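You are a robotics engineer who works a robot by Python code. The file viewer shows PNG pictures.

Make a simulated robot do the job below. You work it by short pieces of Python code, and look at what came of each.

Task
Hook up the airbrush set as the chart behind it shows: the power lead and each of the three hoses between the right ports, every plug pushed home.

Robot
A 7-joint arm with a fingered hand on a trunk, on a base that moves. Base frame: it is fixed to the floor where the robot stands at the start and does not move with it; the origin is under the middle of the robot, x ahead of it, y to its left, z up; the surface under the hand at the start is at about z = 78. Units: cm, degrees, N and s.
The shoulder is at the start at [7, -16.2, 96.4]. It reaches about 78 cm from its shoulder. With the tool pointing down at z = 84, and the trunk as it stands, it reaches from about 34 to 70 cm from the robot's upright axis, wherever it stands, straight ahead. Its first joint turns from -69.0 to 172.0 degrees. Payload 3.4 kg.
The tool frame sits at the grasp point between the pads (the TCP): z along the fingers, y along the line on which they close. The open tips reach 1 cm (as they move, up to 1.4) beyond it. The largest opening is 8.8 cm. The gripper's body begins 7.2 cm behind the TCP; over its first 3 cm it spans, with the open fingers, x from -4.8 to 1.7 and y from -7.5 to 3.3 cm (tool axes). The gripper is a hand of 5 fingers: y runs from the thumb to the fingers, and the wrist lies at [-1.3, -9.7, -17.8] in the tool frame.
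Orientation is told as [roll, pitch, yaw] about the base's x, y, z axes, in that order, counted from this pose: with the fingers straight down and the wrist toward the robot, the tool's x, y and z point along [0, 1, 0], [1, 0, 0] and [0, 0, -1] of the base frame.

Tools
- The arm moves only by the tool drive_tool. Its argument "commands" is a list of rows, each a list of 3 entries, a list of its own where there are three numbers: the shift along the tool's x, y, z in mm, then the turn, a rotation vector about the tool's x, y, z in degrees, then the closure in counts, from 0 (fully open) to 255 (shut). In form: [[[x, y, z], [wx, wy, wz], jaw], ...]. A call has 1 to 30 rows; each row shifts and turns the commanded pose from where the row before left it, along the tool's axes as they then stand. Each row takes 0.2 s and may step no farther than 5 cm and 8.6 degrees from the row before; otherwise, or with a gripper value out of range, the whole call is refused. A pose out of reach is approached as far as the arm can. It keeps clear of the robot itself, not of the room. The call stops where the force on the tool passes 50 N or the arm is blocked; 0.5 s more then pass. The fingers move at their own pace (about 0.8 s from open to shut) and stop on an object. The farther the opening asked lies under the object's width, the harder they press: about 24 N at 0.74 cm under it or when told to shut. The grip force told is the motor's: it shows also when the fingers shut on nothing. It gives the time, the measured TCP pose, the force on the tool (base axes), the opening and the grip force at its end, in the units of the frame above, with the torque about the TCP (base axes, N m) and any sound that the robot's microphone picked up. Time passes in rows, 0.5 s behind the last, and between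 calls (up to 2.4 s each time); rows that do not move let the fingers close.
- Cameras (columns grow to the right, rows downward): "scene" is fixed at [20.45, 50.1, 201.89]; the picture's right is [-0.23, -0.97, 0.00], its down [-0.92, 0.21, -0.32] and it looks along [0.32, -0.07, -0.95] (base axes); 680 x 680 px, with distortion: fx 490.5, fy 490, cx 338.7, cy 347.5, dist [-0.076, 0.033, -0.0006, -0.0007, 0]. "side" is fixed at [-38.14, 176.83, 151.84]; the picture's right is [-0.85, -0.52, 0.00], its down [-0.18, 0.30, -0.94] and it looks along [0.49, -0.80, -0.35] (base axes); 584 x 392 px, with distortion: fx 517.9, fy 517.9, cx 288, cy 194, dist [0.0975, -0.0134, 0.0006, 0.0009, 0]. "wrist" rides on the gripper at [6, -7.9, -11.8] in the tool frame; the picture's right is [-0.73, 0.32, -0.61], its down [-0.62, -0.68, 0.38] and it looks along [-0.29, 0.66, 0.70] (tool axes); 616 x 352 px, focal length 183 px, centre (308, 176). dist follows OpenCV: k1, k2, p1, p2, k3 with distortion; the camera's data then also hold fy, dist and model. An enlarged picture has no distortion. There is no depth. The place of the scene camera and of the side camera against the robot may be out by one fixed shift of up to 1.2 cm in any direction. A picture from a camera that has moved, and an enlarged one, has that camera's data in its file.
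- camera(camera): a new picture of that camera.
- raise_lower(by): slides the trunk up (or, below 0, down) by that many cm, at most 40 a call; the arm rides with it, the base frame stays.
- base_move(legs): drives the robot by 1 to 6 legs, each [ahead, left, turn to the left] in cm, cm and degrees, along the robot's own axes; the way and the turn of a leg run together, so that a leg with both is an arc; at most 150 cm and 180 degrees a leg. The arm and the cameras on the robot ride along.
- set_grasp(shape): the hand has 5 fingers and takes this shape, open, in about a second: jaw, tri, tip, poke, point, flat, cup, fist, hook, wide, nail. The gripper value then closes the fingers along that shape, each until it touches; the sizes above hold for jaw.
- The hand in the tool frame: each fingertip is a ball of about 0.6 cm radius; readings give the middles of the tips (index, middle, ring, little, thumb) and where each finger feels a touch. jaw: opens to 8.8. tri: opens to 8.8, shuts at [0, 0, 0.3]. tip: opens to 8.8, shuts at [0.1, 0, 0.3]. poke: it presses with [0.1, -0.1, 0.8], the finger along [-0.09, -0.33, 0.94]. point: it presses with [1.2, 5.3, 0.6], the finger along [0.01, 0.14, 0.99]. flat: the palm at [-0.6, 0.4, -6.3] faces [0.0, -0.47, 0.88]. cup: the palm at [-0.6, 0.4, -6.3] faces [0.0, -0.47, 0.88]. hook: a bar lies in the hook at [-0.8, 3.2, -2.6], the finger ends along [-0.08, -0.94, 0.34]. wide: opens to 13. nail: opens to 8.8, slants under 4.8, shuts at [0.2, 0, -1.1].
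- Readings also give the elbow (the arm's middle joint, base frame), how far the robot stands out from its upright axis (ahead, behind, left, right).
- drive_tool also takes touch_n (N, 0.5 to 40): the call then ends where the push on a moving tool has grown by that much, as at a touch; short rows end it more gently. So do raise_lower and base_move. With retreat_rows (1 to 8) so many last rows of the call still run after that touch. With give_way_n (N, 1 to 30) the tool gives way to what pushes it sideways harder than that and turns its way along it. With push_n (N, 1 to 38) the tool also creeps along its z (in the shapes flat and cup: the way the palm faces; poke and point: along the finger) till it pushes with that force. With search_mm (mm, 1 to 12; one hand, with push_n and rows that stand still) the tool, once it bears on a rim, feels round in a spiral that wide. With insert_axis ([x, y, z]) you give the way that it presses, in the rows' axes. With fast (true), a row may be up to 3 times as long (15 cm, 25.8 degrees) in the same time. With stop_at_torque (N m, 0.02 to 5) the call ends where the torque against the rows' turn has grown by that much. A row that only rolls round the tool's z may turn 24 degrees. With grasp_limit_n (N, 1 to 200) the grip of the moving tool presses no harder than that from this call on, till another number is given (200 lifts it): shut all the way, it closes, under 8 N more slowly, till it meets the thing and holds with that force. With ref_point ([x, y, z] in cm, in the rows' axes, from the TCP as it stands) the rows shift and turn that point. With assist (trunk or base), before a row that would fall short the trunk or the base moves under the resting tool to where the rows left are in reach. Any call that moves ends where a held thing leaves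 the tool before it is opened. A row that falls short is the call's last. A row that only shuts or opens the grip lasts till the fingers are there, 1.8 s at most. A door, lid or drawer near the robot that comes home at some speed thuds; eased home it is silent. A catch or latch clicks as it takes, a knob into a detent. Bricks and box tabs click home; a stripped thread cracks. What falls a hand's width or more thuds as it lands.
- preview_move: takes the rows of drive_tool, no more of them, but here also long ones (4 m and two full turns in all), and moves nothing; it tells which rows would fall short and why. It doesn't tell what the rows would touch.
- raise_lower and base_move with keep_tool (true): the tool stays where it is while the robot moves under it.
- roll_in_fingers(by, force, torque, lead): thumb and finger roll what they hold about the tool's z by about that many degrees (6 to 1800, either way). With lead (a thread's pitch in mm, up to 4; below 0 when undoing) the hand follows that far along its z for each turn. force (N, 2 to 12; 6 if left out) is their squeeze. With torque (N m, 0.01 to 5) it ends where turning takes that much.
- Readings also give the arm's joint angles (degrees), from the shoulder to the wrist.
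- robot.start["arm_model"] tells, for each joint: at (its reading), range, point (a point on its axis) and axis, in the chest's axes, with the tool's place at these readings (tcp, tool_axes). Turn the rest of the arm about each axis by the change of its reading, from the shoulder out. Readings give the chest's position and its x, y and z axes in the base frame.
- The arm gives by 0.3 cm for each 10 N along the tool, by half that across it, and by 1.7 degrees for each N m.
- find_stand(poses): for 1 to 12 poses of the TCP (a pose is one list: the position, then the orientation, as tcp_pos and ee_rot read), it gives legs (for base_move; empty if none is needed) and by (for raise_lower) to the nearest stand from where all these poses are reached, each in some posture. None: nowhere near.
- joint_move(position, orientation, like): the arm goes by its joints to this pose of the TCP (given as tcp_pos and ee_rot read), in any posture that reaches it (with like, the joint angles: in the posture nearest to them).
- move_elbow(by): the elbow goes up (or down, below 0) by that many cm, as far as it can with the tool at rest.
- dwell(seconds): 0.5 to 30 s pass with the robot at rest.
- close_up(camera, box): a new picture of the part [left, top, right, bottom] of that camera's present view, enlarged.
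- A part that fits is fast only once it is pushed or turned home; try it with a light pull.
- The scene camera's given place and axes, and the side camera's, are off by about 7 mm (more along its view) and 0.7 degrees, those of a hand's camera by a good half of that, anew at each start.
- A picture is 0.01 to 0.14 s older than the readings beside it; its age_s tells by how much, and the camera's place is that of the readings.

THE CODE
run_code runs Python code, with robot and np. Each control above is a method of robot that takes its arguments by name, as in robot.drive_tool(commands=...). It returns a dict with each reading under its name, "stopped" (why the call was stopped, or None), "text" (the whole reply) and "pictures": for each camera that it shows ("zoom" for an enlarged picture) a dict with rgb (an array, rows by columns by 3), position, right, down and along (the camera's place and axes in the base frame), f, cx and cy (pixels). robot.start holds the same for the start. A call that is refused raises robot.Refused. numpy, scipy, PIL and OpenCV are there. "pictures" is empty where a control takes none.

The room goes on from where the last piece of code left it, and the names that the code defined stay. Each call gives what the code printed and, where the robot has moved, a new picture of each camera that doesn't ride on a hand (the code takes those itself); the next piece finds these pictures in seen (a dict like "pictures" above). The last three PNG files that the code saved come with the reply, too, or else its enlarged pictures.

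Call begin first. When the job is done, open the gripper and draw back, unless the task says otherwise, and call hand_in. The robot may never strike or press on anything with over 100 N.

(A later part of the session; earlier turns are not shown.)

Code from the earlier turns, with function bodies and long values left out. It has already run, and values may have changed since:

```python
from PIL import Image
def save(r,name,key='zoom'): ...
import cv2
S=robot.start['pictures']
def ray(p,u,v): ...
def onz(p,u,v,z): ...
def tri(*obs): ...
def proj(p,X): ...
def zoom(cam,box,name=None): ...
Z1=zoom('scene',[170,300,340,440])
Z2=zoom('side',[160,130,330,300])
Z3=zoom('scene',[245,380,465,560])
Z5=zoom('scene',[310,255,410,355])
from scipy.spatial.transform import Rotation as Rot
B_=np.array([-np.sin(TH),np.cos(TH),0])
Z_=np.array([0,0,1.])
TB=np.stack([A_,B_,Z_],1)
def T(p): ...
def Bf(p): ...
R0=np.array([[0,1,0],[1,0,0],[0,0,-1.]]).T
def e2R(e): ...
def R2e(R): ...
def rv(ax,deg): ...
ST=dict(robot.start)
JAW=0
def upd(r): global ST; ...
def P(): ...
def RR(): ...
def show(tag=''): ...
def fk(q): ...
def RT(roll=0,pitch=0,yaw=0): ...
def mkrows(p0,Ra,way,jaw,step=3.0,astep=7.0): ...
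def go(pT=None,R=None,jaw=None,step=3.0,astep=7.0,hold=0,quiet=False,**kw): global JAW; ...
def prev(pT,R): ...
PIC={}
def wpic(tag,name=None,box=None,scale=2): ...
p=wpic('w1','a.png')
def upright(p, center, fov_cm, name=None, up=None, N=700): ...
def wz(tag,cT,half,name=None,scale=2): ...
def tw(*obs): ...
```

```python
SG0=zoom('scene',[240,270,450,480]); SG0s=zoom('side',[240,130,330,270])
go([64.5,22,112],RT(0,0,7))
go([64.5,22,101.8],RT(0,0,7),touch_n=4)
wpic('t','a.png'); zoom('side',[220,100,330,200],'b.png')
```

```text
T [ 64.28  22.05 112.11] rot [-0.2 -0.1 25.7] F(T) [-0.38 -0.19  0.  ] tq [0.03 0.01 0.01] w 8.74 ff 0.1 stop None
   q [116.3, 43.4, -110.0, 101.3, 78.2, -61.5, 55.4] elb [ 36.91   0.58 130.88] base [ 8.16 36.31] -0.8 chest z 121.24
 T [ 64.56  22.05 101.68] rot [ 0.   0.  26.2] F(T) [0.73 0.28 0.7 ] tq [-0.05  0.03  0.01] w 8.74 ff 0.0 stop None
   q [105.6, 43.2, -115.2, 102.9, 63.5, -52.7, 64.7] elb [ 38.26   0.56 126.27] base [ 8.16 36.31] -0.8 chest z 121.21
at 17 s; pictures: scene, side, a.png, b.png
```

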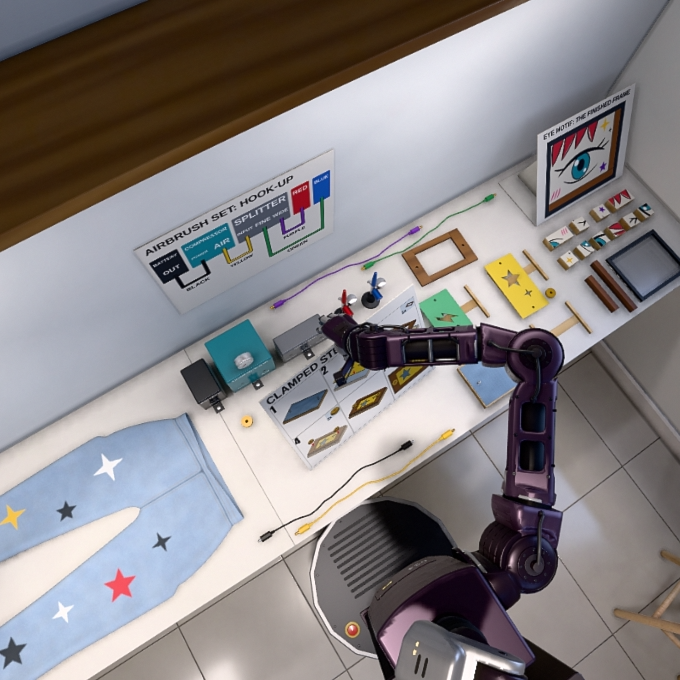

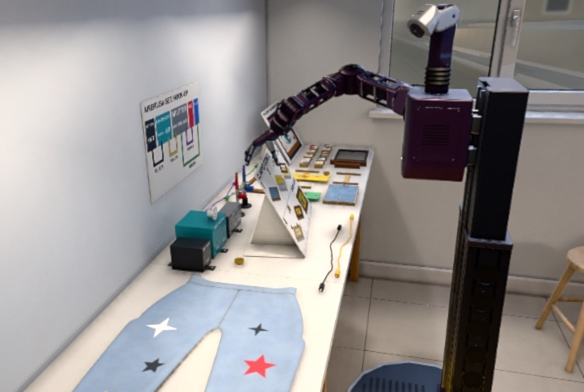

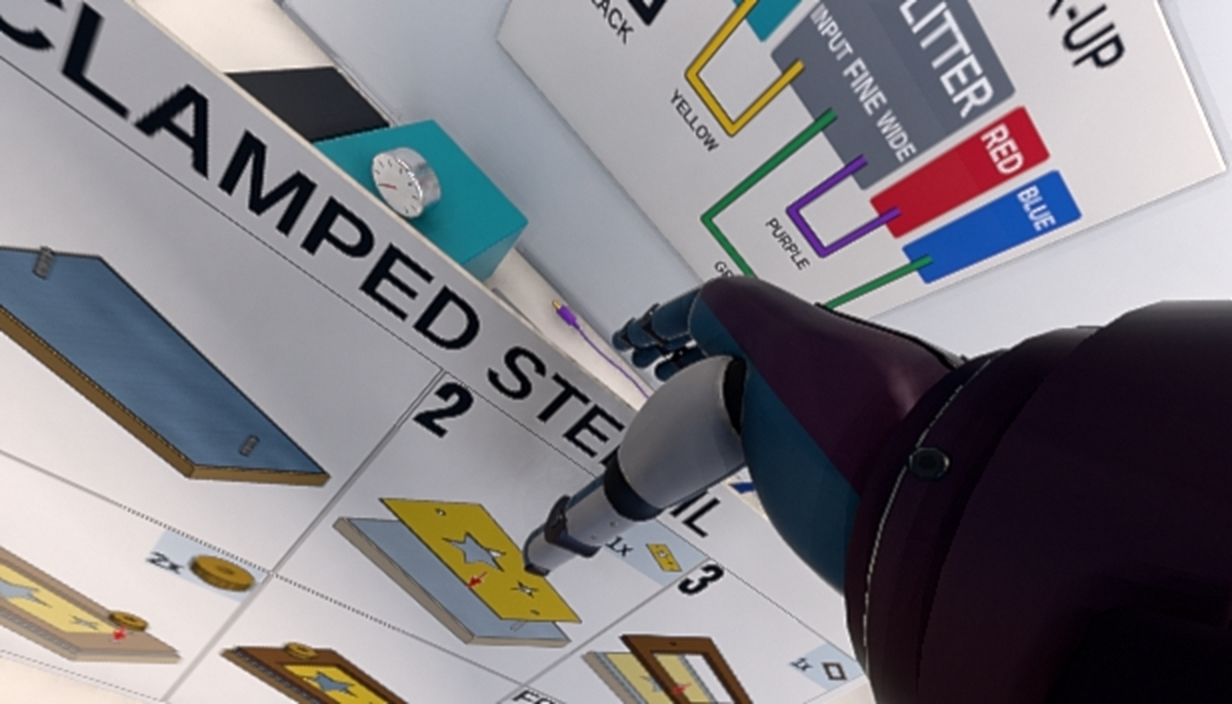

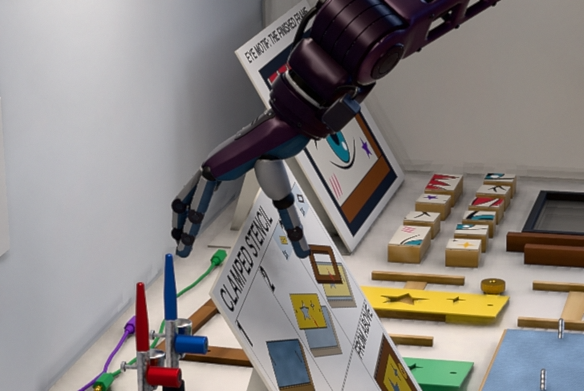

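```python
n7=np.array([np.cos(np.radians(7)),np.sin(np.radians(7)),0])
p0=T(P())
go(p0-3.4*n7,RT(0,0,7),step=0.4,touch_n=3)
for k in range(6):
    if ST['stopped']: break
    go(T(P())-0.35*n7,RT(0,0,7),step=0.2,touch_n=3,hold=2)
    print([l for l in ST['text'].split('\n') if 'touch' in l or 'sound' in l])
    if np.linalg.norm(ST['contact_force'])>3: break
print(ST['text'])
z=zoom('scene',[240,270,450,480]);zs=zoom('side',[240,130,330,270])
Image.fromarray(np.hstack([SG0['rgb'],z['rgb']])).save('a.png');Image.fromarray(np.hstack([SG0s['rgb'],zs['rgb']])).save('b.png')
```

```text
T [ 61.17  21.56 101.79] rot [ 0.  -0.1 26.2] F(T) [-0.2  -0.88 -0.6 ] tq [-0.   -0.01 -0.05] w 8.74 ff 0.1 stop None
   q [106.4, 47.7, -115.0, 112.1, 59.7, -56.0, 69.2] elb [ 37.06  -1.18 126.34] base [ 8.16 36.31] -0.8 chest z 121.21
 T [ 60.97  21.49 101.89] rot [ 0.  -0.1 25.7] F(T) [1.14 0.56 1.9 ] tq [ 0.04  0.04 -0.01] w 8.78 ff 0.1 stop None
   q [106.4, 48.0, -115.0, 112.9, 59.3, -56.6, 70.2] elb [ 36.64  -1.49 126.52] base [ 8.16 36.31] -0.8 chest z 121.21
['touch: [[0.74, 3.44, -2.74], -, -, -, -]']
 T [ 60.51  21.58 101.7 ] rot [ 0.   0.2 26.2] F(T) [1.24 1.16 1.3 ] tq [-0.03  0.02  0.02] w 8.81 ff 0.0 stop None
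   q [106.4, 48.6, -115.0, 113.7, 59.2, -56.5, 70.0] elb [ 36.79  -1.57 126.34] base [ 8.16 36.31] -0.8 chest z 121.21
['touch: [[0.65, 3.21, -2.68], -, -, -, -]']
 T [ 60.26  21.65 101.72] rot [ 0.1  0.1 25.7] F(T) [0.67 0.72 1.5 ] tq [0.03 0.01 0.02] w 8.81 ff 0.1 stop None
   q [106.5, 48.9, -114.9, 114.7, 58.9, -57.2, 70.9] elb [ 36.42  -1.49 126.38] base [ 8.16 36.31] -0.8 chest z 121.21
['touch: [[0.68, 3.3, -2.73], -, -, -, -]']
 T [ 59.97  21.49 101.79] rot [ 0.2  0.2 26.2] F(T) [1.46 0.55 1.6 ] tq [ 0.   -0.02  0.01] w 8.81 ff 0.0 stop None
   q [106.6, 49.4, -114.8, 115.3, 58.9, -57.1, 70.6] elb [ 36.3   -1.87 126.17] base [ 8.16 36.31] -0.8 chest z 121.21
['touch: [[0.72, 3.37, -2.69], -, -, -, -]']
 T [ 59.62  21.36 101.84] rot [-0.2 -0.1 26.2] F(T) [2.15 0.11 2.4 ] tq [0.   0.01 0.03] w 8.7 ff 0.2 stop None
   q [106.6, 49.9, -114.8, 116.6, 57.8, -57.8, 71.5] elb [ 35.91  -2.17 126.42] base [ 8.16 36.31] -0.8 chest z 121.21
['touch: [[0.67, 3.06, -2.8], -, -, -, -]']
clock: 25.3
tcp_pos: [49.42, 39.61, 101.84]
ee_rot: [-0.2, -0.1, 26.2]
contact_force: [2.0, 0.8, 2.4]
mean force: [1.54, 0.92, 2.05]
wrist_torque: [0.0, 0.01, 0.03]
grip_width: 8.7
finger_force: 0.2
shape: jaw
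fingertips: [[0.57, 4.76, 0.26], [-0.89, 4.99, 0.29], [-2.3, 5.08, 0.05], [-3.53, 4.82, -1.6], [0.01, -5.06, 0.05]]
touch: [[0.67, 3.06, -2.8], -, -, -, -]
joint angles: [106.6, 49.9, -114.8, 116.6, 57.8, -57.8, 71.5]
elbow: [34.66, 9.64, 126.42]
joints allow a turn about the tool's z of: [100.0, -110.0]
trunk travel left (down, up): [-69.8, 24.2]
robot x, y, heading: [-4.11, 36.99, 18.2]
stands out: [58.1, 26.1, 26.1, 45.4]
chest position: [-4.1, 36.74, 121.21]
chest axes: [[0.9479, 0.3186, -0.001], [-0.3186, 0.9479, 0.0015], [0.0014, -0.0011, 1.0]]
at 25 s; pictures: scene, side, a.png, b.png
```

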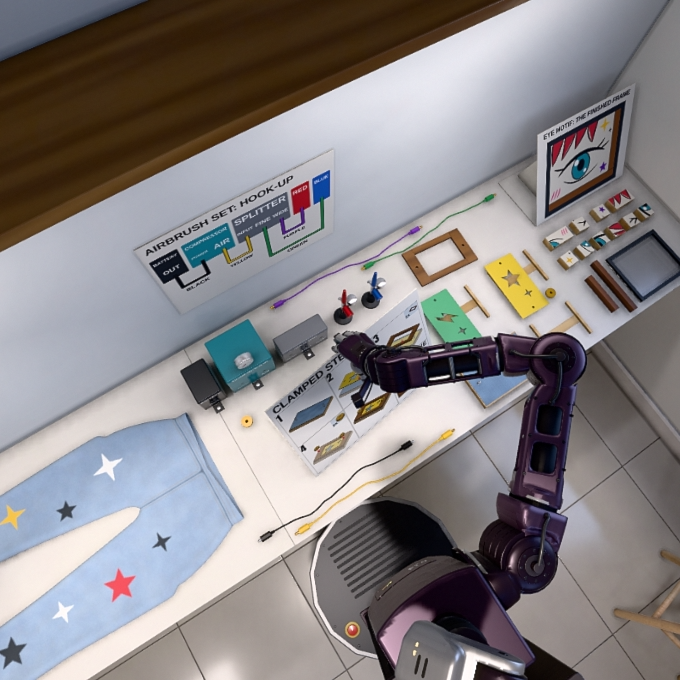

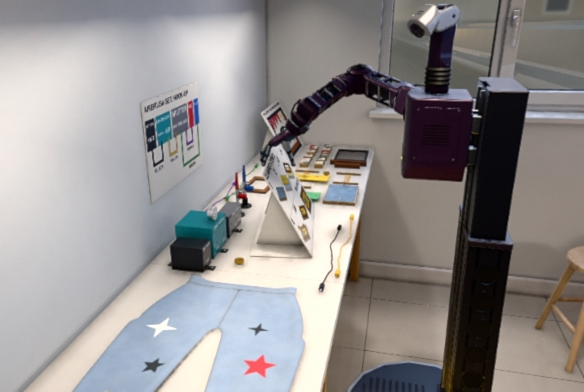

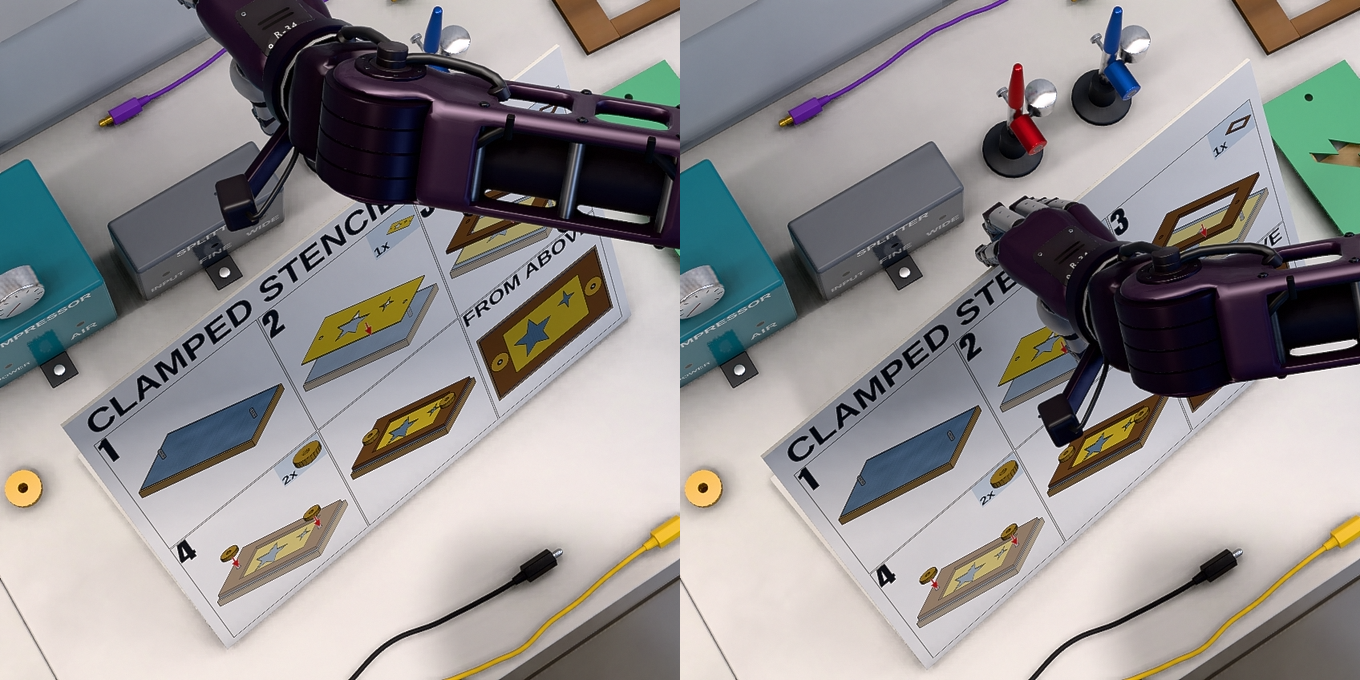

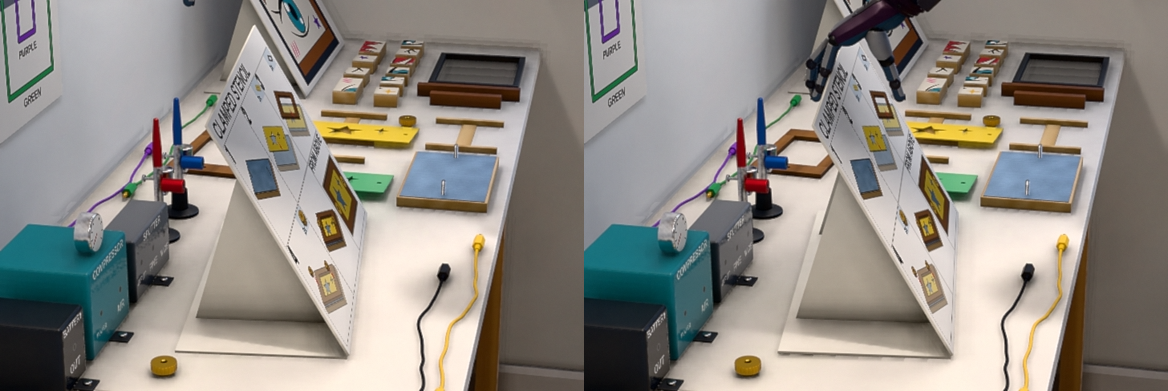

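```python
go(T(P())+2.5*n7,RT(0,0,7),step=0.6)
go(T(P())+[0,0,10],RT(0,0,7))
print('orig TL',T(onz(SG0,62,423,104.3)),'TR',T(onz(SG0,556,44,104.3)),'BL',T(onz(SG0,226,645,78.3)),'BR',T(onz(SG0,630,316,78.3)))
z=zoom('scene',[240,270,450,480],'a.png')
zoom('scene',[0,380,300,680],'b.png')
for uv in [(187,414),(243,518),(100,437),(0,495),(155,598),(40,678),(140,508),(0,565),(0,610)]: print(uv,T(onz(S['scene'],*uv,78.5)))
zoom('side',[60,240,330,392],'c.png')
```

```text
T [ 61.91  21.68 101.72] rot [ 0.   0.  25.7] F(T) [-0.76  0.26  0.  ] tq [ 0.05  0.   -0.02] w 8.75 ff 0.1 stop None
   q [106.9, 46.6, -115.8, 110.3, 60.6, -55.2, 69.2] elb [ 37.07  -1.08 126.55] base [ 8.16 36.31] -0.8 chest z 120.94
 T [ 61.94  21.69 111.78] rot [ 0.1 -0.1 26.1] F(T) [-0.63  0.01 -0.1 ] tq [-0.02 -0.05  0.02] w 8.75 ff 0.0 stop None
   q [117.9, 46.7, -110.5, 107.4, 77.2, -62.3, 58.0] elb [ 35.66  -0.78 131.02] base [ 8.16 36.31] -0.8 chest z 120.93
orig TL [ 62.8   42.87 104.3 ] TR [ 67.99   1.25 104.3 ] BL [48.24 41.23 78.3 ] BR [53.15 -0.29 78.3 ]
(187, 414) [76.78 60.76 78.5 ]
(243, 518) [46.91 60.75 78.5 ]
(100, 437) [83.24 82.58 78.5 ]
(0, 495) [ 83.2 110.2  78.5]
(155, 598) [41.98 86.88 78.5 ]
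(40, 678) [ 40.56 116.36  78.5 ]
(140, 508) [62.07 81.14 78.5 ]
(0, 565) [ 67.74 115.87  78.5 ]
(0, 610) [ 58.44 119.29  78.5 ]
at 28 s; pictures: scene, side, a.png, b.png, c.png
```

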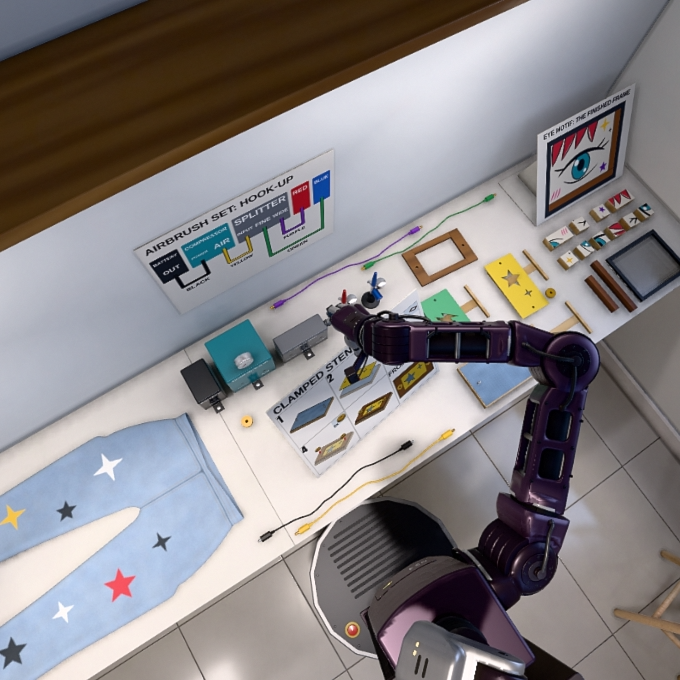

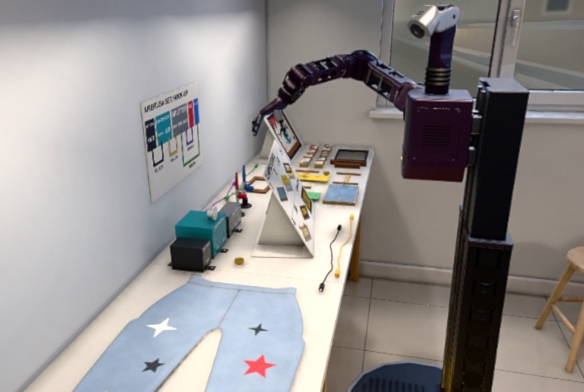

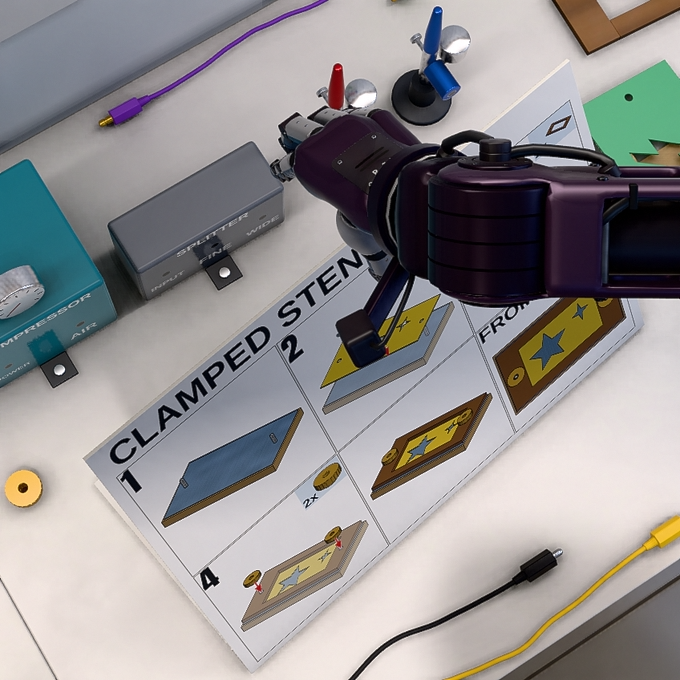

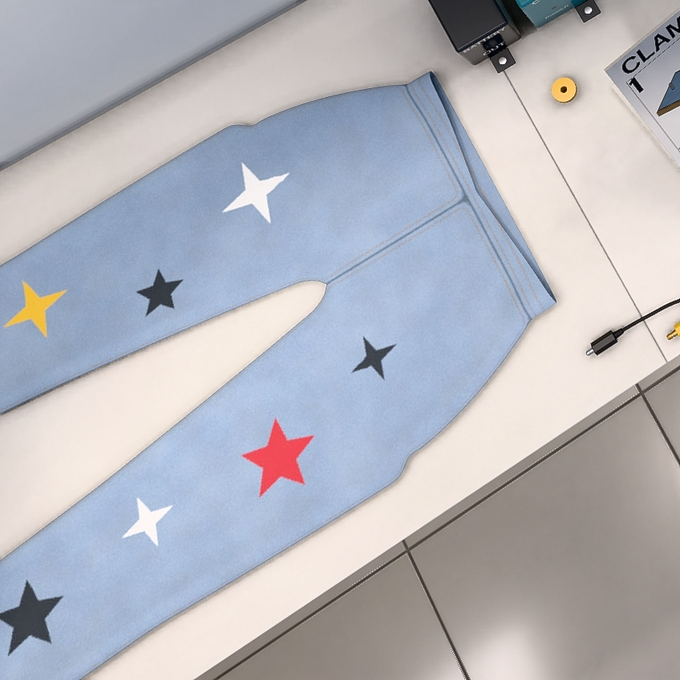

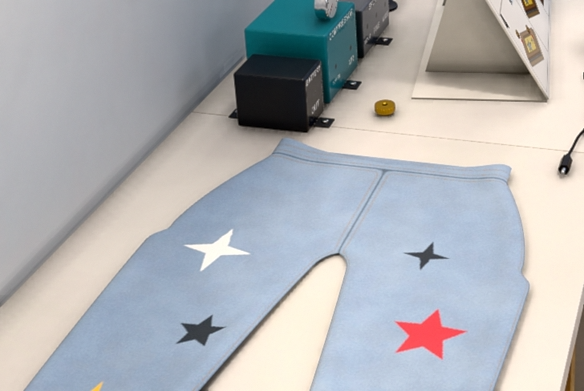

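```python
TL,TR,BL,BR=[T(onz(z,*a)) for a in [(83,458,104.3),(568,59,104.3),(250,668,78.3),(641,328,78.3)]]
print(TL,TR,BL,BR)
sy=np.degrees(np.arctan2(TR[0]-TL[0],TL[1]-TR[1]));print(sy,(TL+TR)/2)
upd(robot.raise_lower(by=8));show()
ns=np.array([np.cos(np.radians(sy)),np.sin(np.radians(sy)),0]);ts=np.array([-ns[1],ns[0],0])
top=np.array([62.7,21.2,104.4])
dn=-0.5*ns-0.866*Z_
print(prev(top+2.2*dn+0.5*ts,RT(0,28,sy)))
print(prev(top-4*dn+0.5*ts,RT(0,28,sy)))
```

```text
[ 60.14  42.84 104.3 ] [ 66.62   1.21 104.3 ] [45.8  40.56 78.3 ] [51.85 -0.45 78.3 ]
8.849049503835221 [ 63.38  22.03 104.3 ]
 T [ 62.01  21.57 119.63] rot [ 0.1  0.  26.1] F(T) [-0.32  0.    0.1 ] tq [ 0.03 -0.   -0.01] w 8.75 ff 0.0 stop None
   q [118.1, 46.5, -111.2, 107.5, 77.0, -61.9, 58.4] elb [ 35.54  -0.9  139.13] base [ 8.16 36.31] -0.8 chest z 129.19
every row is in reach
fingertips at the last pose, as now bent (base frame): [[54.7, 42.9, 100.1], [55.5, 41.7, 100.0], [56.2, 40.5, 100.3], [57.3, 39.6, 101.8], [47.3, 38.4, 104.9]]
every row is in reach
fingertips at the last pose, as now bent (base frame): [[57.5, 44.3, 105.4], [58.2, 43.1, 105.4], [59.0, 42.0, 105.7], [60.1, 41.1, 107.2], [50.0, 39.8, 110.2]]
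at 30 s; pictures: scene, side
```

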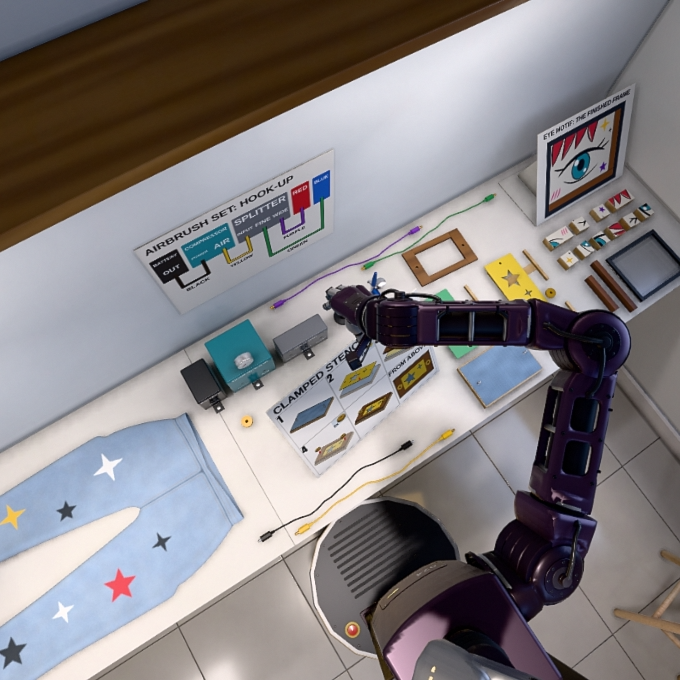

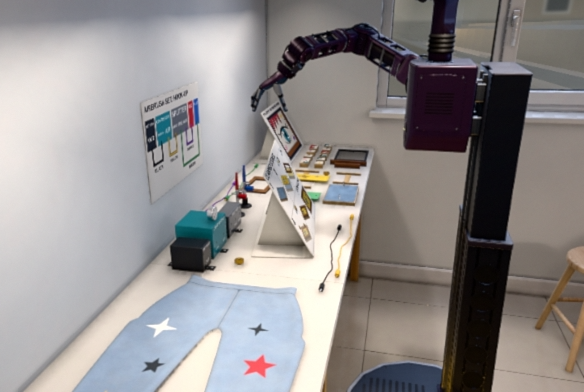

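```python
top=np.array([62.75,21.3,104.4])
go(top-5*dn+0.3*ts,RT(0,28,sy),jaw=110)
go(top+2.2*dn+0.3*ts,RT(0,28,sy),step=1,touch_n=3)
wpic('t','a.png'); zoom('side',[220,100,330,200],'b.png')
print(ST['text'])
```

```text
T [ 65.24  22.14 108.84] rot [-0.1 28.2 27.8] F(T) [-0.57 -0.12 -0.4 ] tq [-0.01 -0.02 -0.01] w 4.94 ff 0.2 stop None
   q [101.6, 28.1, -112.0, 69.1, 101.0, -70.8, 29.4] elb [ 43.1    7.56 133.48] base [ 8.16 36.31] -0.8 chest z 129.05
 T [ 61.58  21.28 102.45] rot [-0.3 27.8 27.8] F(T) [ 1.05  0.27 -0.4 ] tq [0.   0.01 0.  ] w 4.95 ff 0.1 stop None
   q [97.6, 33.4, -115.9, 81.7, 93.7, -62.5, 38.3] elb [ 41.78   4.74 131.53] base [ 8.16 36.31] -0.8 chest z 129.08
clock: 34.6
tcp_pos: [51.3, 40.17, 102.45]
ee_rot: [-0.3, 27.8, 27.8]
contact_force: [0.9, 0.6, -0.4]
wrist_torque: [0.0, 0.01, 0.0]
grip_width: 4.95
finger_force: 0.1
shape: jaw
fingertips: [[0.48, 3.09, 0.32], [-0.87, 3.12, 0.32], [-2.28, 3.11, -0.04], [-3.55, 3.35, -1.01], [0.01, -3.24, 0.15]]
joint angles: [97.6, 33.4, -115.9, 81.7, 93.7, -62.5, 38.3]
elbow: [37.96, 18.08, 131.53]
joints allow a turn about the tool's z of: [60.0, -60.0]
trunk travel left (down, up): [-77.8, 16.2]
robot x, y, heading: [-4.11, 36.99, 18.2]
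stands out: [60.5, 26.1, 26.1, 38.8]
chest position: [-4.07, 36.72, 129.08]
chest axes: [[0.9479, 0.3186, -0.0012], [-0.3186, 0.9479, 0.0015], [0.0016, -0.001, 1.0]]
at 35 s; pictures: scene, side, a.png, b.png
```

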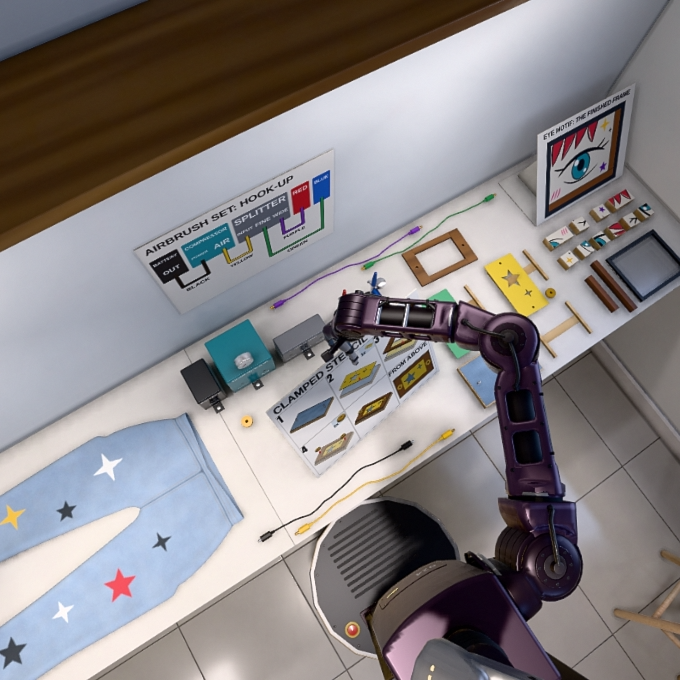

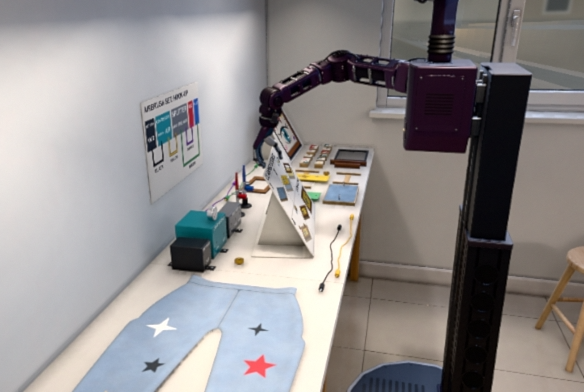

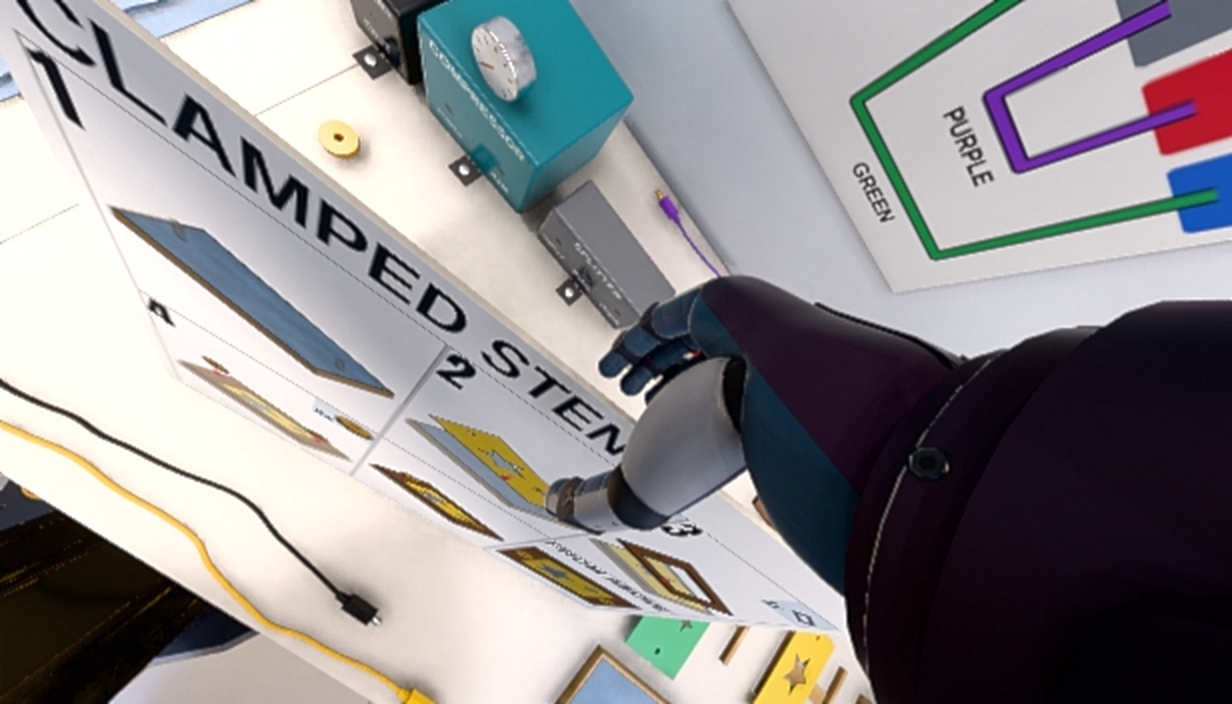

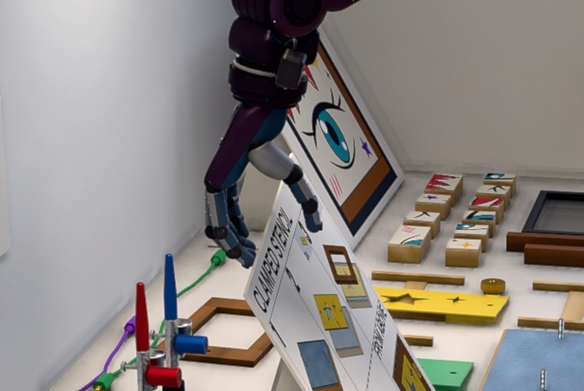

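```python
for uv in [(95,0),(620,385)]:
    X=onz(PIC['t'],uv[0]/2,uv[1]/2,104.4); print(T(X),RR().T@(X-P()))
go(top+3.0*dn+0.3*ts,RT(0,28,sy),step=0.5,touch_n=3)
def grip(j,n=1,**kw):
    global JAW
    JAW=j
    r=upd(robot.drive_tool(commands=[[[0,0,0],[0,0,0],int(j)]]*n,**kw));show()
    for l in r['text'].split('\n'):
        if l.startswith(('touch','fingertips','mean','sound')) or 'click' in l: print('  ',l)
    return r
grip(200);grip(225);grip(255,3)
wpic('t','a.png'); zoom('side',[220,100,330,200],'b.png')
```

```text
[ 59.34  38.35 104.4 ] [17.21 -0.56 -2.  ]
[ 62.66  22.67 104.4 ] [ 1.2   0.22 -2.33]
 T [ 61.28  21.48 101.81] rot [ 0.3 27.6 28. ] F(T) [ 0.35  0.09 -0.4 ] tq [-0.02  0.02  0.01] w 4.95 ff 0.0 stop None
   q [97.0, 33.9, -116.0, 82.6, 92.9, -61.5, 39.0] elb [ 41.96   4.79 130.99] base [ 8.16 36.31] -0.8 chest z 129.01
 T [ 61.34  21.43 101.73] rot [ 0.3 27.6 28. ] F(T) [-0.54 -0.03 -1.3 ] tq [ 0.02 -0.01 -0.05] w 1.85 ff 0.1 stop None
   q [97.0, 34.0, -116.0, 82.6, 92.9, -61.5, 39.0] elb [ 41.69   4.85 130.93] base [ 8.16 36.31] -0.8 chest z 129.01
   mean force: [-0.18, -0.18, -0.03]
   fingertips: [[0.52, 1.51, 0.37], [-0.83, 1.44, 0.28], [-2.28, 1.48, -0.04], [-3.64, 1.71, -1.06], [-0.03, -1.52, 0.21]]
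 T [ 61.39  21.43 101.68] rot [ 0.3 27.6 28. ] F(T) [-0.01 -0.63 -0.1 ] tq [ 0.01 -0.    0.02] w 0.82 ff 0.0 stop None
   q [97.0, 34.0, -116.0, 82.6, 92.9, -61.5, 39.0] elb [ 41.95   4.87 130.94] base [ 8.16 36.31] -0.8 chest z 129.0
   mean force: [-0.43, -0.2, 0.51]
   fingertips: [[0.54, 1.24, 0.42], [-0.9, 1.04, 0.4], [-2.26, 1.16, -0.01], [-3.68, 1.3, -1.03], [-0.24, -1.47, 0.36]]
 T [ 61.34  21.44 101.73] rot [ 0.6 27.5 28.4] F(T) [0.29 0.53 0.6 ] tq [0.09 0.03 0.19] w 0.03 ff 24.3 stop None
   q [96.9, 34.0, -115.8, 82.5, 93.1, -61.5, 38.5] elb [ 41.9   4.8 130.8] base [ 8.16 36.31] -0.8 chest z 129.01
   mean force: [-0.67, -0.35, 1.16]
   fingertips: [[0.39, 0.35, 0.14], [-0.84, 0.4, 0.22], [-2.44, 0.32, 0.04], [-3.64, 0.31, -0.99], [0.03, -0.66, 0.25]]
   touch: [[0.57, 0.01, 0.18], [-0.76, 0.1, 0.22], [-2.55, -0.1, 0.13], [-3.63, 0.05, -0.96], [-0.02, -0.25, 0.26]]
at 39 s; pictures: scene, side, a.png, b.png
```

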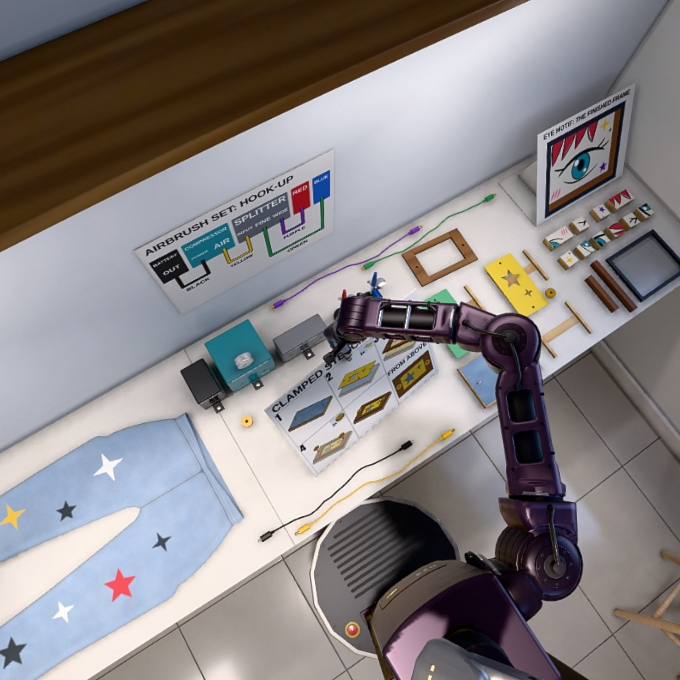

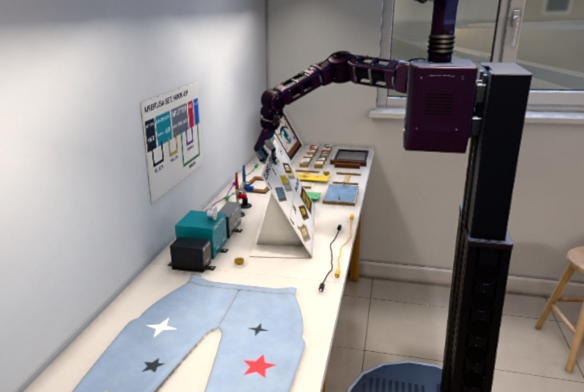

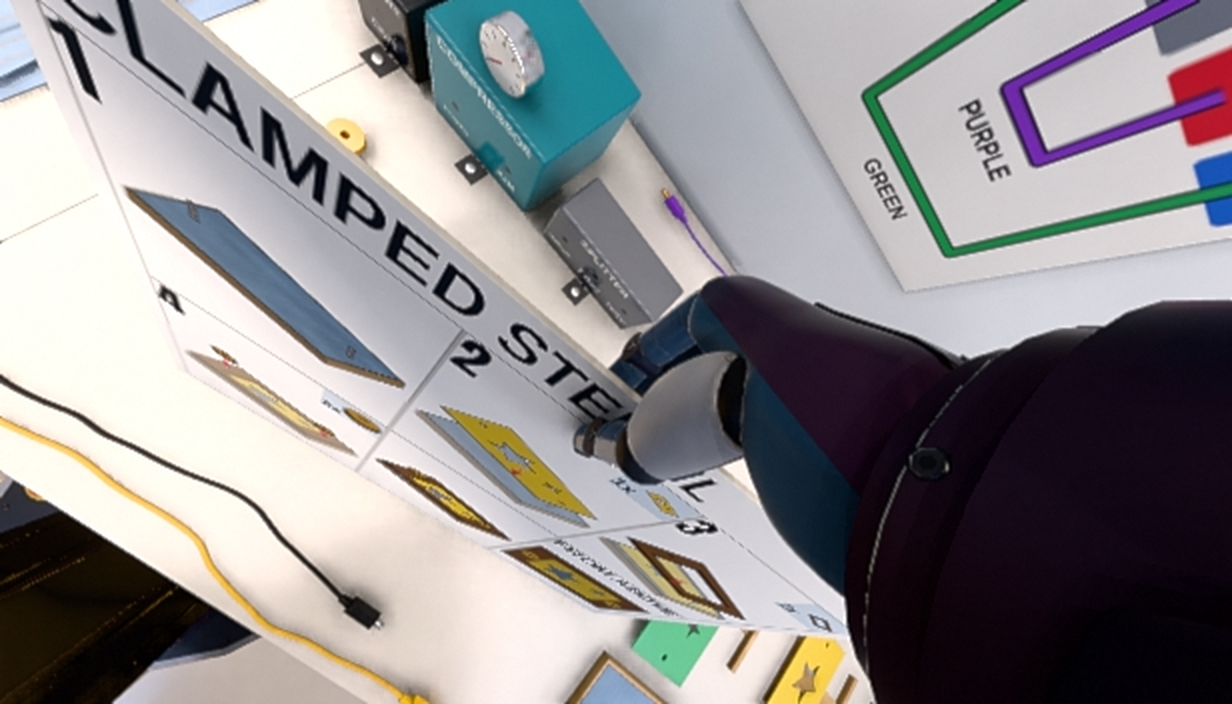

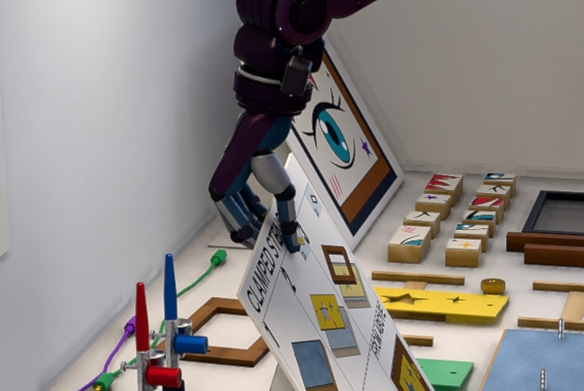

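```python
def arc(cT,axT,deg,n,dz=0,**kw):
    way=[];c=Bf(cT);ax=Bf(axT)
    for i in range(1,n+1):
        Q=rv(ax,deg*i/n);way.append((c+Q@(P()-c)+Z_*dz*i/n,Q@RR()))
    r=upd(robot.drive_tool(commands=mkrows(P(),RR(),way,JAW),**kw));show();return r
GRIP_SIGN=(P().copy(),RR().copy())
fe=T(P())+27.3*dn
arc(fe,ts,-15,15,dz=0.2,touch_n=8)
go(T(P())+[0,0,3],step=0.4,touch_n=12)
r=upd(robot.dwell(seconds=1.5));print(r['text'])
zoom('side',[220,110,340,270],'b.png')
```

```text
T [ 54.88  20.34 104.71] rot [ 0.1 12.8 28.1] F(T) [ 0.13  0.06 -2.4 ] tq [ 0.03 -0.01 -0.05] w 0.03 ff 24.2 stop None
   q [104.2, 50.2, -118.8, 116.7, 67.0, -57.7, 65.0] elb [ 35.91  -2.33 133.16] base [ 8.16 36.31] -0.8 chest z 129.26
 T [ 54.95  20.36 107.84] rot [ 0.  12.8 28.1] F(T) [-0.4   0.67 -3.7 ] tq [ 0.05 -0.01 -0.02] w 0.03 ff 23.8 stop None
   q [108.6, 50.7, -118.0, 117.3, 72.0, -59.9, 62.7] elb [ 35.59  -2.39 134.85] base [ 8.16 36.31] -0.8 chest z 129.27
clock: 46.9
tcp_pos: [45.33, 37.16, 107.8]
ee_rot: [0.1, 12.8, 28.1]
contact_force: [0.9, -0.3, -2.3]
mean force: [0.08, 0.1, -2.94]
wrist_torque: [0.0, -0.02, 0.01]
grip_width: 0.03
finger_force: 24.1
shape: jaw
fingertips: [[0.61, 0.51, 0.28], [-1.0, 0.31, 0.21], [-2.32, 0.16, 0.05], [-3.55, 0.11, -1.02], [0.01, -0.46, 0.21]]
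touch: [[0.68, 0.24, 0.28], [-0.8, 0.02, 0.15], [-2.21, -0.18, 0.08], -, [0.0, -0.11, 0.22]]
joint angles: [108.5, 50.7, -118.0, 117.3, 72.0, -59.9, 62.7]
elbow: [34.43, 9.33, 134.85]
trunk travel left (down, up): [-77.8, 16.2]
robot x, y, heading: [-4.11, 36.99, 18.2]
stands out: [52.4, 26.1, 26.1, 45.8]
chest position: [-4.0, 36.81, 129.27]
chest axes: [[0.9479, 0.3186, -0.001], [-0.3186, 0.9479, 0.0018], [0.0016, -0.0014, 1.0]]
at 47 s; pictures: scene, side, b.png
```

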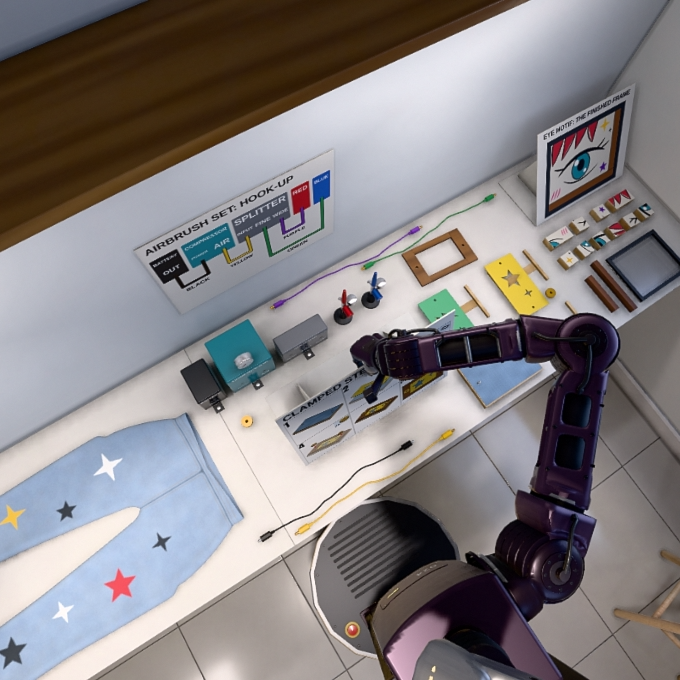

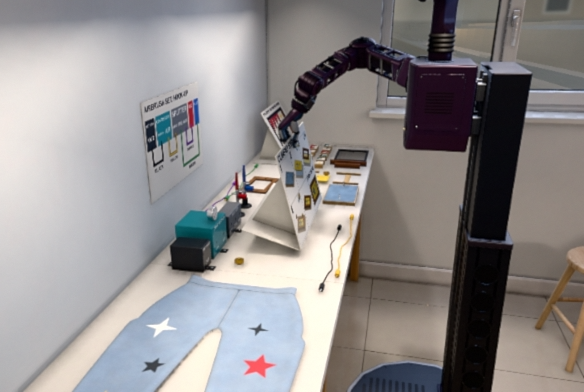

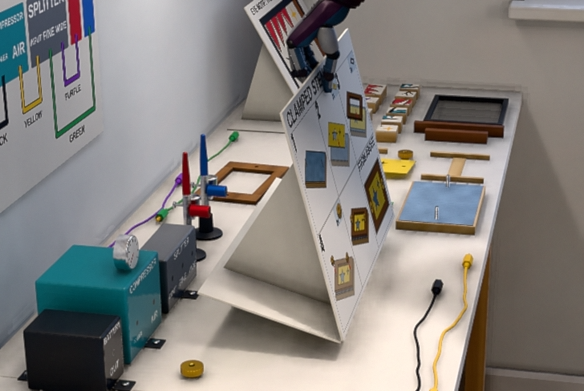

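```python
go(T(P())+[0,0,4],step=0.6)
upd(robot.base_move(legs=[[-3,10,0]]));show()
upd(robot.base_move(legs=[[0,36,0]]));show()
print(ST['text'].split('touch')[1][:100])
```

```text
T [ 54.88  20.34 111.85] rot [ 0.1 12.8 28.1] F(T) [ 0.18 -0.7  -2.9 ] tq [ 0.06 -0.01 -0.01] w 0.03 ff 24.1 stop None
   q [112.9, 51.5, -115.1, 117.3, 78.4, -63.9, 59.3] elb [ 35.03  -2.77 136.22] base [ 8.16 36.31] -0.8 chest z 129.27
 T [ 52.    30.39 111.82] rot [ 0.1 12.8 28.1] F(T) [-0.25 -0.12 -4.  ] tq [-0.02 -0.03  0.  ] w 0.03 ff 24.1 stop None
   q [113.0, 51.5, -115.1, 117.3, 78.5, -63.9, 59.2] elb [ 31.88   7.42 136.46] base [ 4.73 46.5 ] -0.2 chest z 129.33
 T [ 52.38  65.7  111.81] rot [ 0.2 12.8 28. ] F(T) [ 0.34 -0.54 -2.8 ] tq [0.03 0.02 0.  ] w 0.03 ff 24.2 stop None
   q [113.0, 51.6, -115.1, 117.3, 78.5, -63.9, 59.1] elb [ 32.23  42.93 136.43] base [ 5.43 82.03] -0.3 chest z 129.24
: [[0.52, 0.15, 0.25], [-0.97, -0.04, 0.16], [-2.25, -0.2, -0.04], -, [-0.06, -0.25, 0.3]]
joint ang
at 53 s; pictures: scene, side
```

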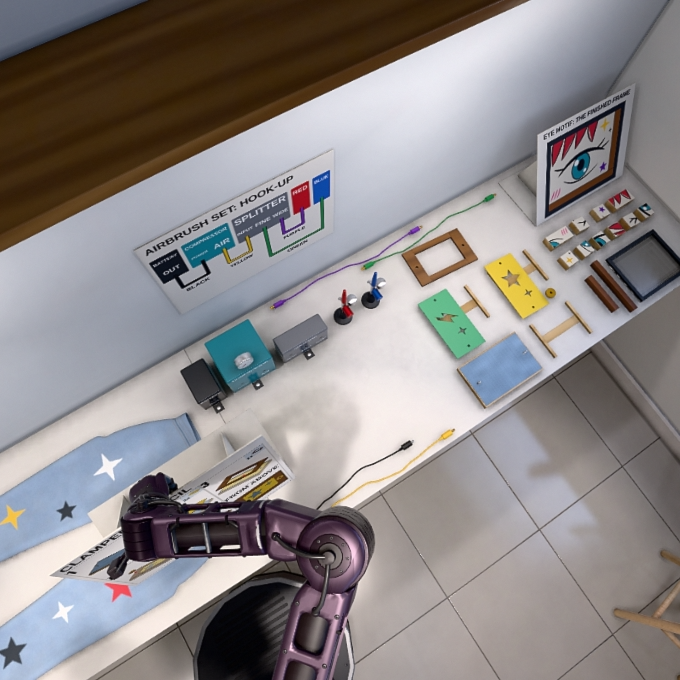

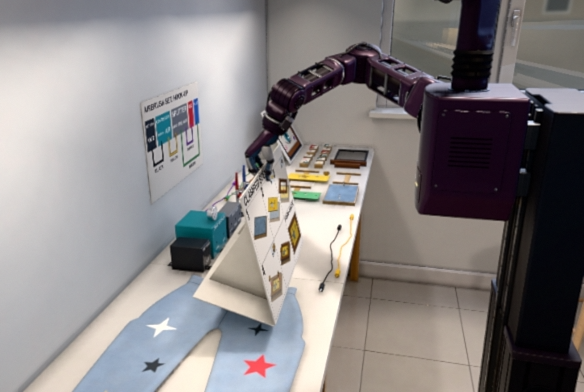

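```python
upd(robot.base_move(legs=[[0,33,0]]));show()
go([60.5,T(P())[1],108.5],RT(0,13,8),step=0.7)
r=go([60.5,T(P())[1],104.0],RT(0,13,8),step=0.2,touch_n=1.8)
r=upd(robot.dwell(seconds=1));print(r['text'])
```

```text
T [ 52.44  98.82 111.98] rot [-0.1 12.7 27.9] F(T) [ 0.89  0.75 -2.8 ] tq [ 0.01 -0.   -0.03] w 0.03 ff 24.0 stop None
   q [113.0, 51.4, -115.1, 117.4, 78.4, -64.0, 59.3] elb [ 32.51  75.91 136.62] base [  5.74 114.84] -0.8 chest z 129.28
 T [ 60.77  98.85 108.2 ] rot [ 0. 13. 27.] F(T) [ 1.01  0.18 -1.8 ] tq [-0.02  0.01 -0.01] w 0.03 ff 23.9 stop None
   q [105.5, 41.5, -115.4, 95.1, 81.9, -57.1, 48.8] elb [ 36.54  80.15 134.53] base [  5.74 114.84] -0.8 chest z 128.92
 T [ 60.45  98.65 105.2 ] rot [-0.1 13.1 27. ] F(T) [-0.18  1.01 -1.4 ] tq [0.02 0.03 0.  ] w 0.03 ff 23.9 stop stopped in row 18: the force on the tool changed by as much as was asked; the commanded pose now lies on the row's line, as far along as the tool got
   q [101.8, 41.5, -116.1, 95.3, 77.9, -54.6, 51.0] elb [ 36.99  79.76 132.96] base [  5.74 114.84] -0.8 chest z 128.94
clock: 64.2
tcp_pos: [25.04, 112.96, 105.21]
ee_rot: [-0.1, 13.0, 27.0]
contact_force: [0.2, 0.5, -1.1]
mean force: [0.08, 0.41, -1.43]
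wrist_torque: [0.0, -0.01, -0.01]
grip_width: 0.03
finger_force: 23.9
shape: jaw
fingertips: [[0.58, 0.37, 0.24], [-0.84, 0.29, 0.16], [-2.3, 0.22, 0.06], [-3.58, 0.19, -1.19], [0.04, -0.61, 0.22]]
touch: [[0.47, 0.06, 0.25], [-0.72, 0.01, 0.17], [-2.34, -0.24, 0.0], -, [-0.13, -0.3, 0.2]]
joint angles: [101.9, 41.5, -116.1, 95.3, 77.9, -54.6, 51.0]
elbow: [9.01, 87.46, 132.96]
trunk travel left (down, up): [-77.6, 16.4]
robot x, y, heading: [-31.96, 110.45, 18.2]
stands out: [60.2, 26.1, 26.1, 42.4]
chest position: [-31.77, 110.28, 128.94]
chest axes: [[0.9493, 0.3144, -0.0013], [-0.3144, 0.9493, 0.0016], [0.0017, -0.0011, 1.0]]
at 64 s; pictures: scene, side
```

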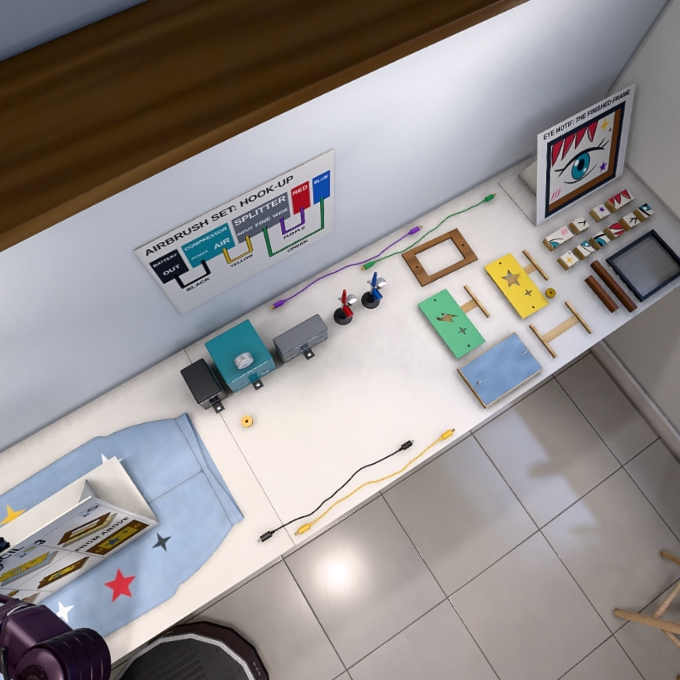

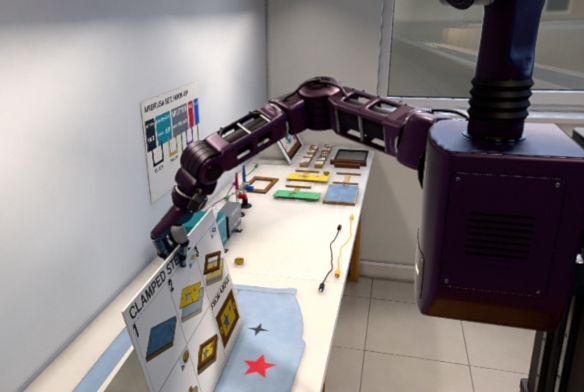

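```python
fe=T(P())+27.3*np.array([-np.sin(np.radians(15)),0,-np.cos(np.radians(15))])
Q=rv(B_,15);pe=Bf(fe)+Q@(P()-Bf(fe));print(T(pe),prev(T(pe),Q@RR()))
arc(fe,[0,1,0],14,14,dz=-0.35,touch_n=5)
r=upd(robot.dwell(seconds=1));print(r['text'])
zoom('scene',[0,430,200,630],'a.png')
```

```text
[ 67.04  98.65 102.48] every row is in reach
fingertips at the last pose, as now bent (base frame): [[31.1, 115.7, 102.1], [31.7, 114.5, 102.2], [32.4, 113.2, 102.3], [33.4, 112.2, 103.3], [30.6, 114.9, 102.6]]
 T [ 63.86  98.79 104.19] rot [ 1.2 20.7 27.4] F(T) [ 1.89 -0.33  2.2 ] tq [-0.01 -0.01 -0.01] w 0.03 ff 23.8 stop stopped in row 9: the force on the tool changed by as much as was asked; the commanded pose now lies on the row's line, as far along as the tool got
   q [96.7, 33.2, -112.2, 74.7, 92.3, -59.4, 33.7] elb [ 39.51  83.77 131.14] base [  5.74 114.84] -0.8 chest z 128.94
clock: 67.7
tcp_pos: [28.21, 114.17, 104.14]
ee_rot: [1.2, 20.7, 27.4]
contact_force: [1.5, -0.2, 2.9]
mean force: [1.76, -0.12, 2.96]
wrist_torque: [-0.06, -0.04, -0.05]
grip_width: 0.03
finger_force: 23.6
shape: jaw
fingertips: [[0.47, 0.34, 0.27], [-0.89, 0.25, 0.25], [-2.44, 0.19, 0.03], [-3.49, 0.06, -0.98], [0.04, -0.61, 0.22]]
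touch: [[0.49, 0.08, 0.3], [-0.85, -0.13, 0.26], [-2.39, -0.14, -0.03], -, [-0.12, -0.33, 0.2]]
joint angles: [96.6, 33.3, -112.2, 74.8, 92.1, -59.3, 33.8]
elbow: [10.07, 91.89, 131.11]
trunk travel left (down, up): [-77.6, 16.4]
robot x, y, heading: [-31.96, 110.45, 18.2]
stands out: [64.3, 26.1, 26.1, 38.6]
chest position: [-31.79, 110.29, 128.94]
chest axes: [[0.9493, 0.3144, -0.0011], [-0.3144, 0.9493, 0.0015], [0.0015, -0.0011, 1.0]]
at 68 s; pictures: scene, side, a.png
```

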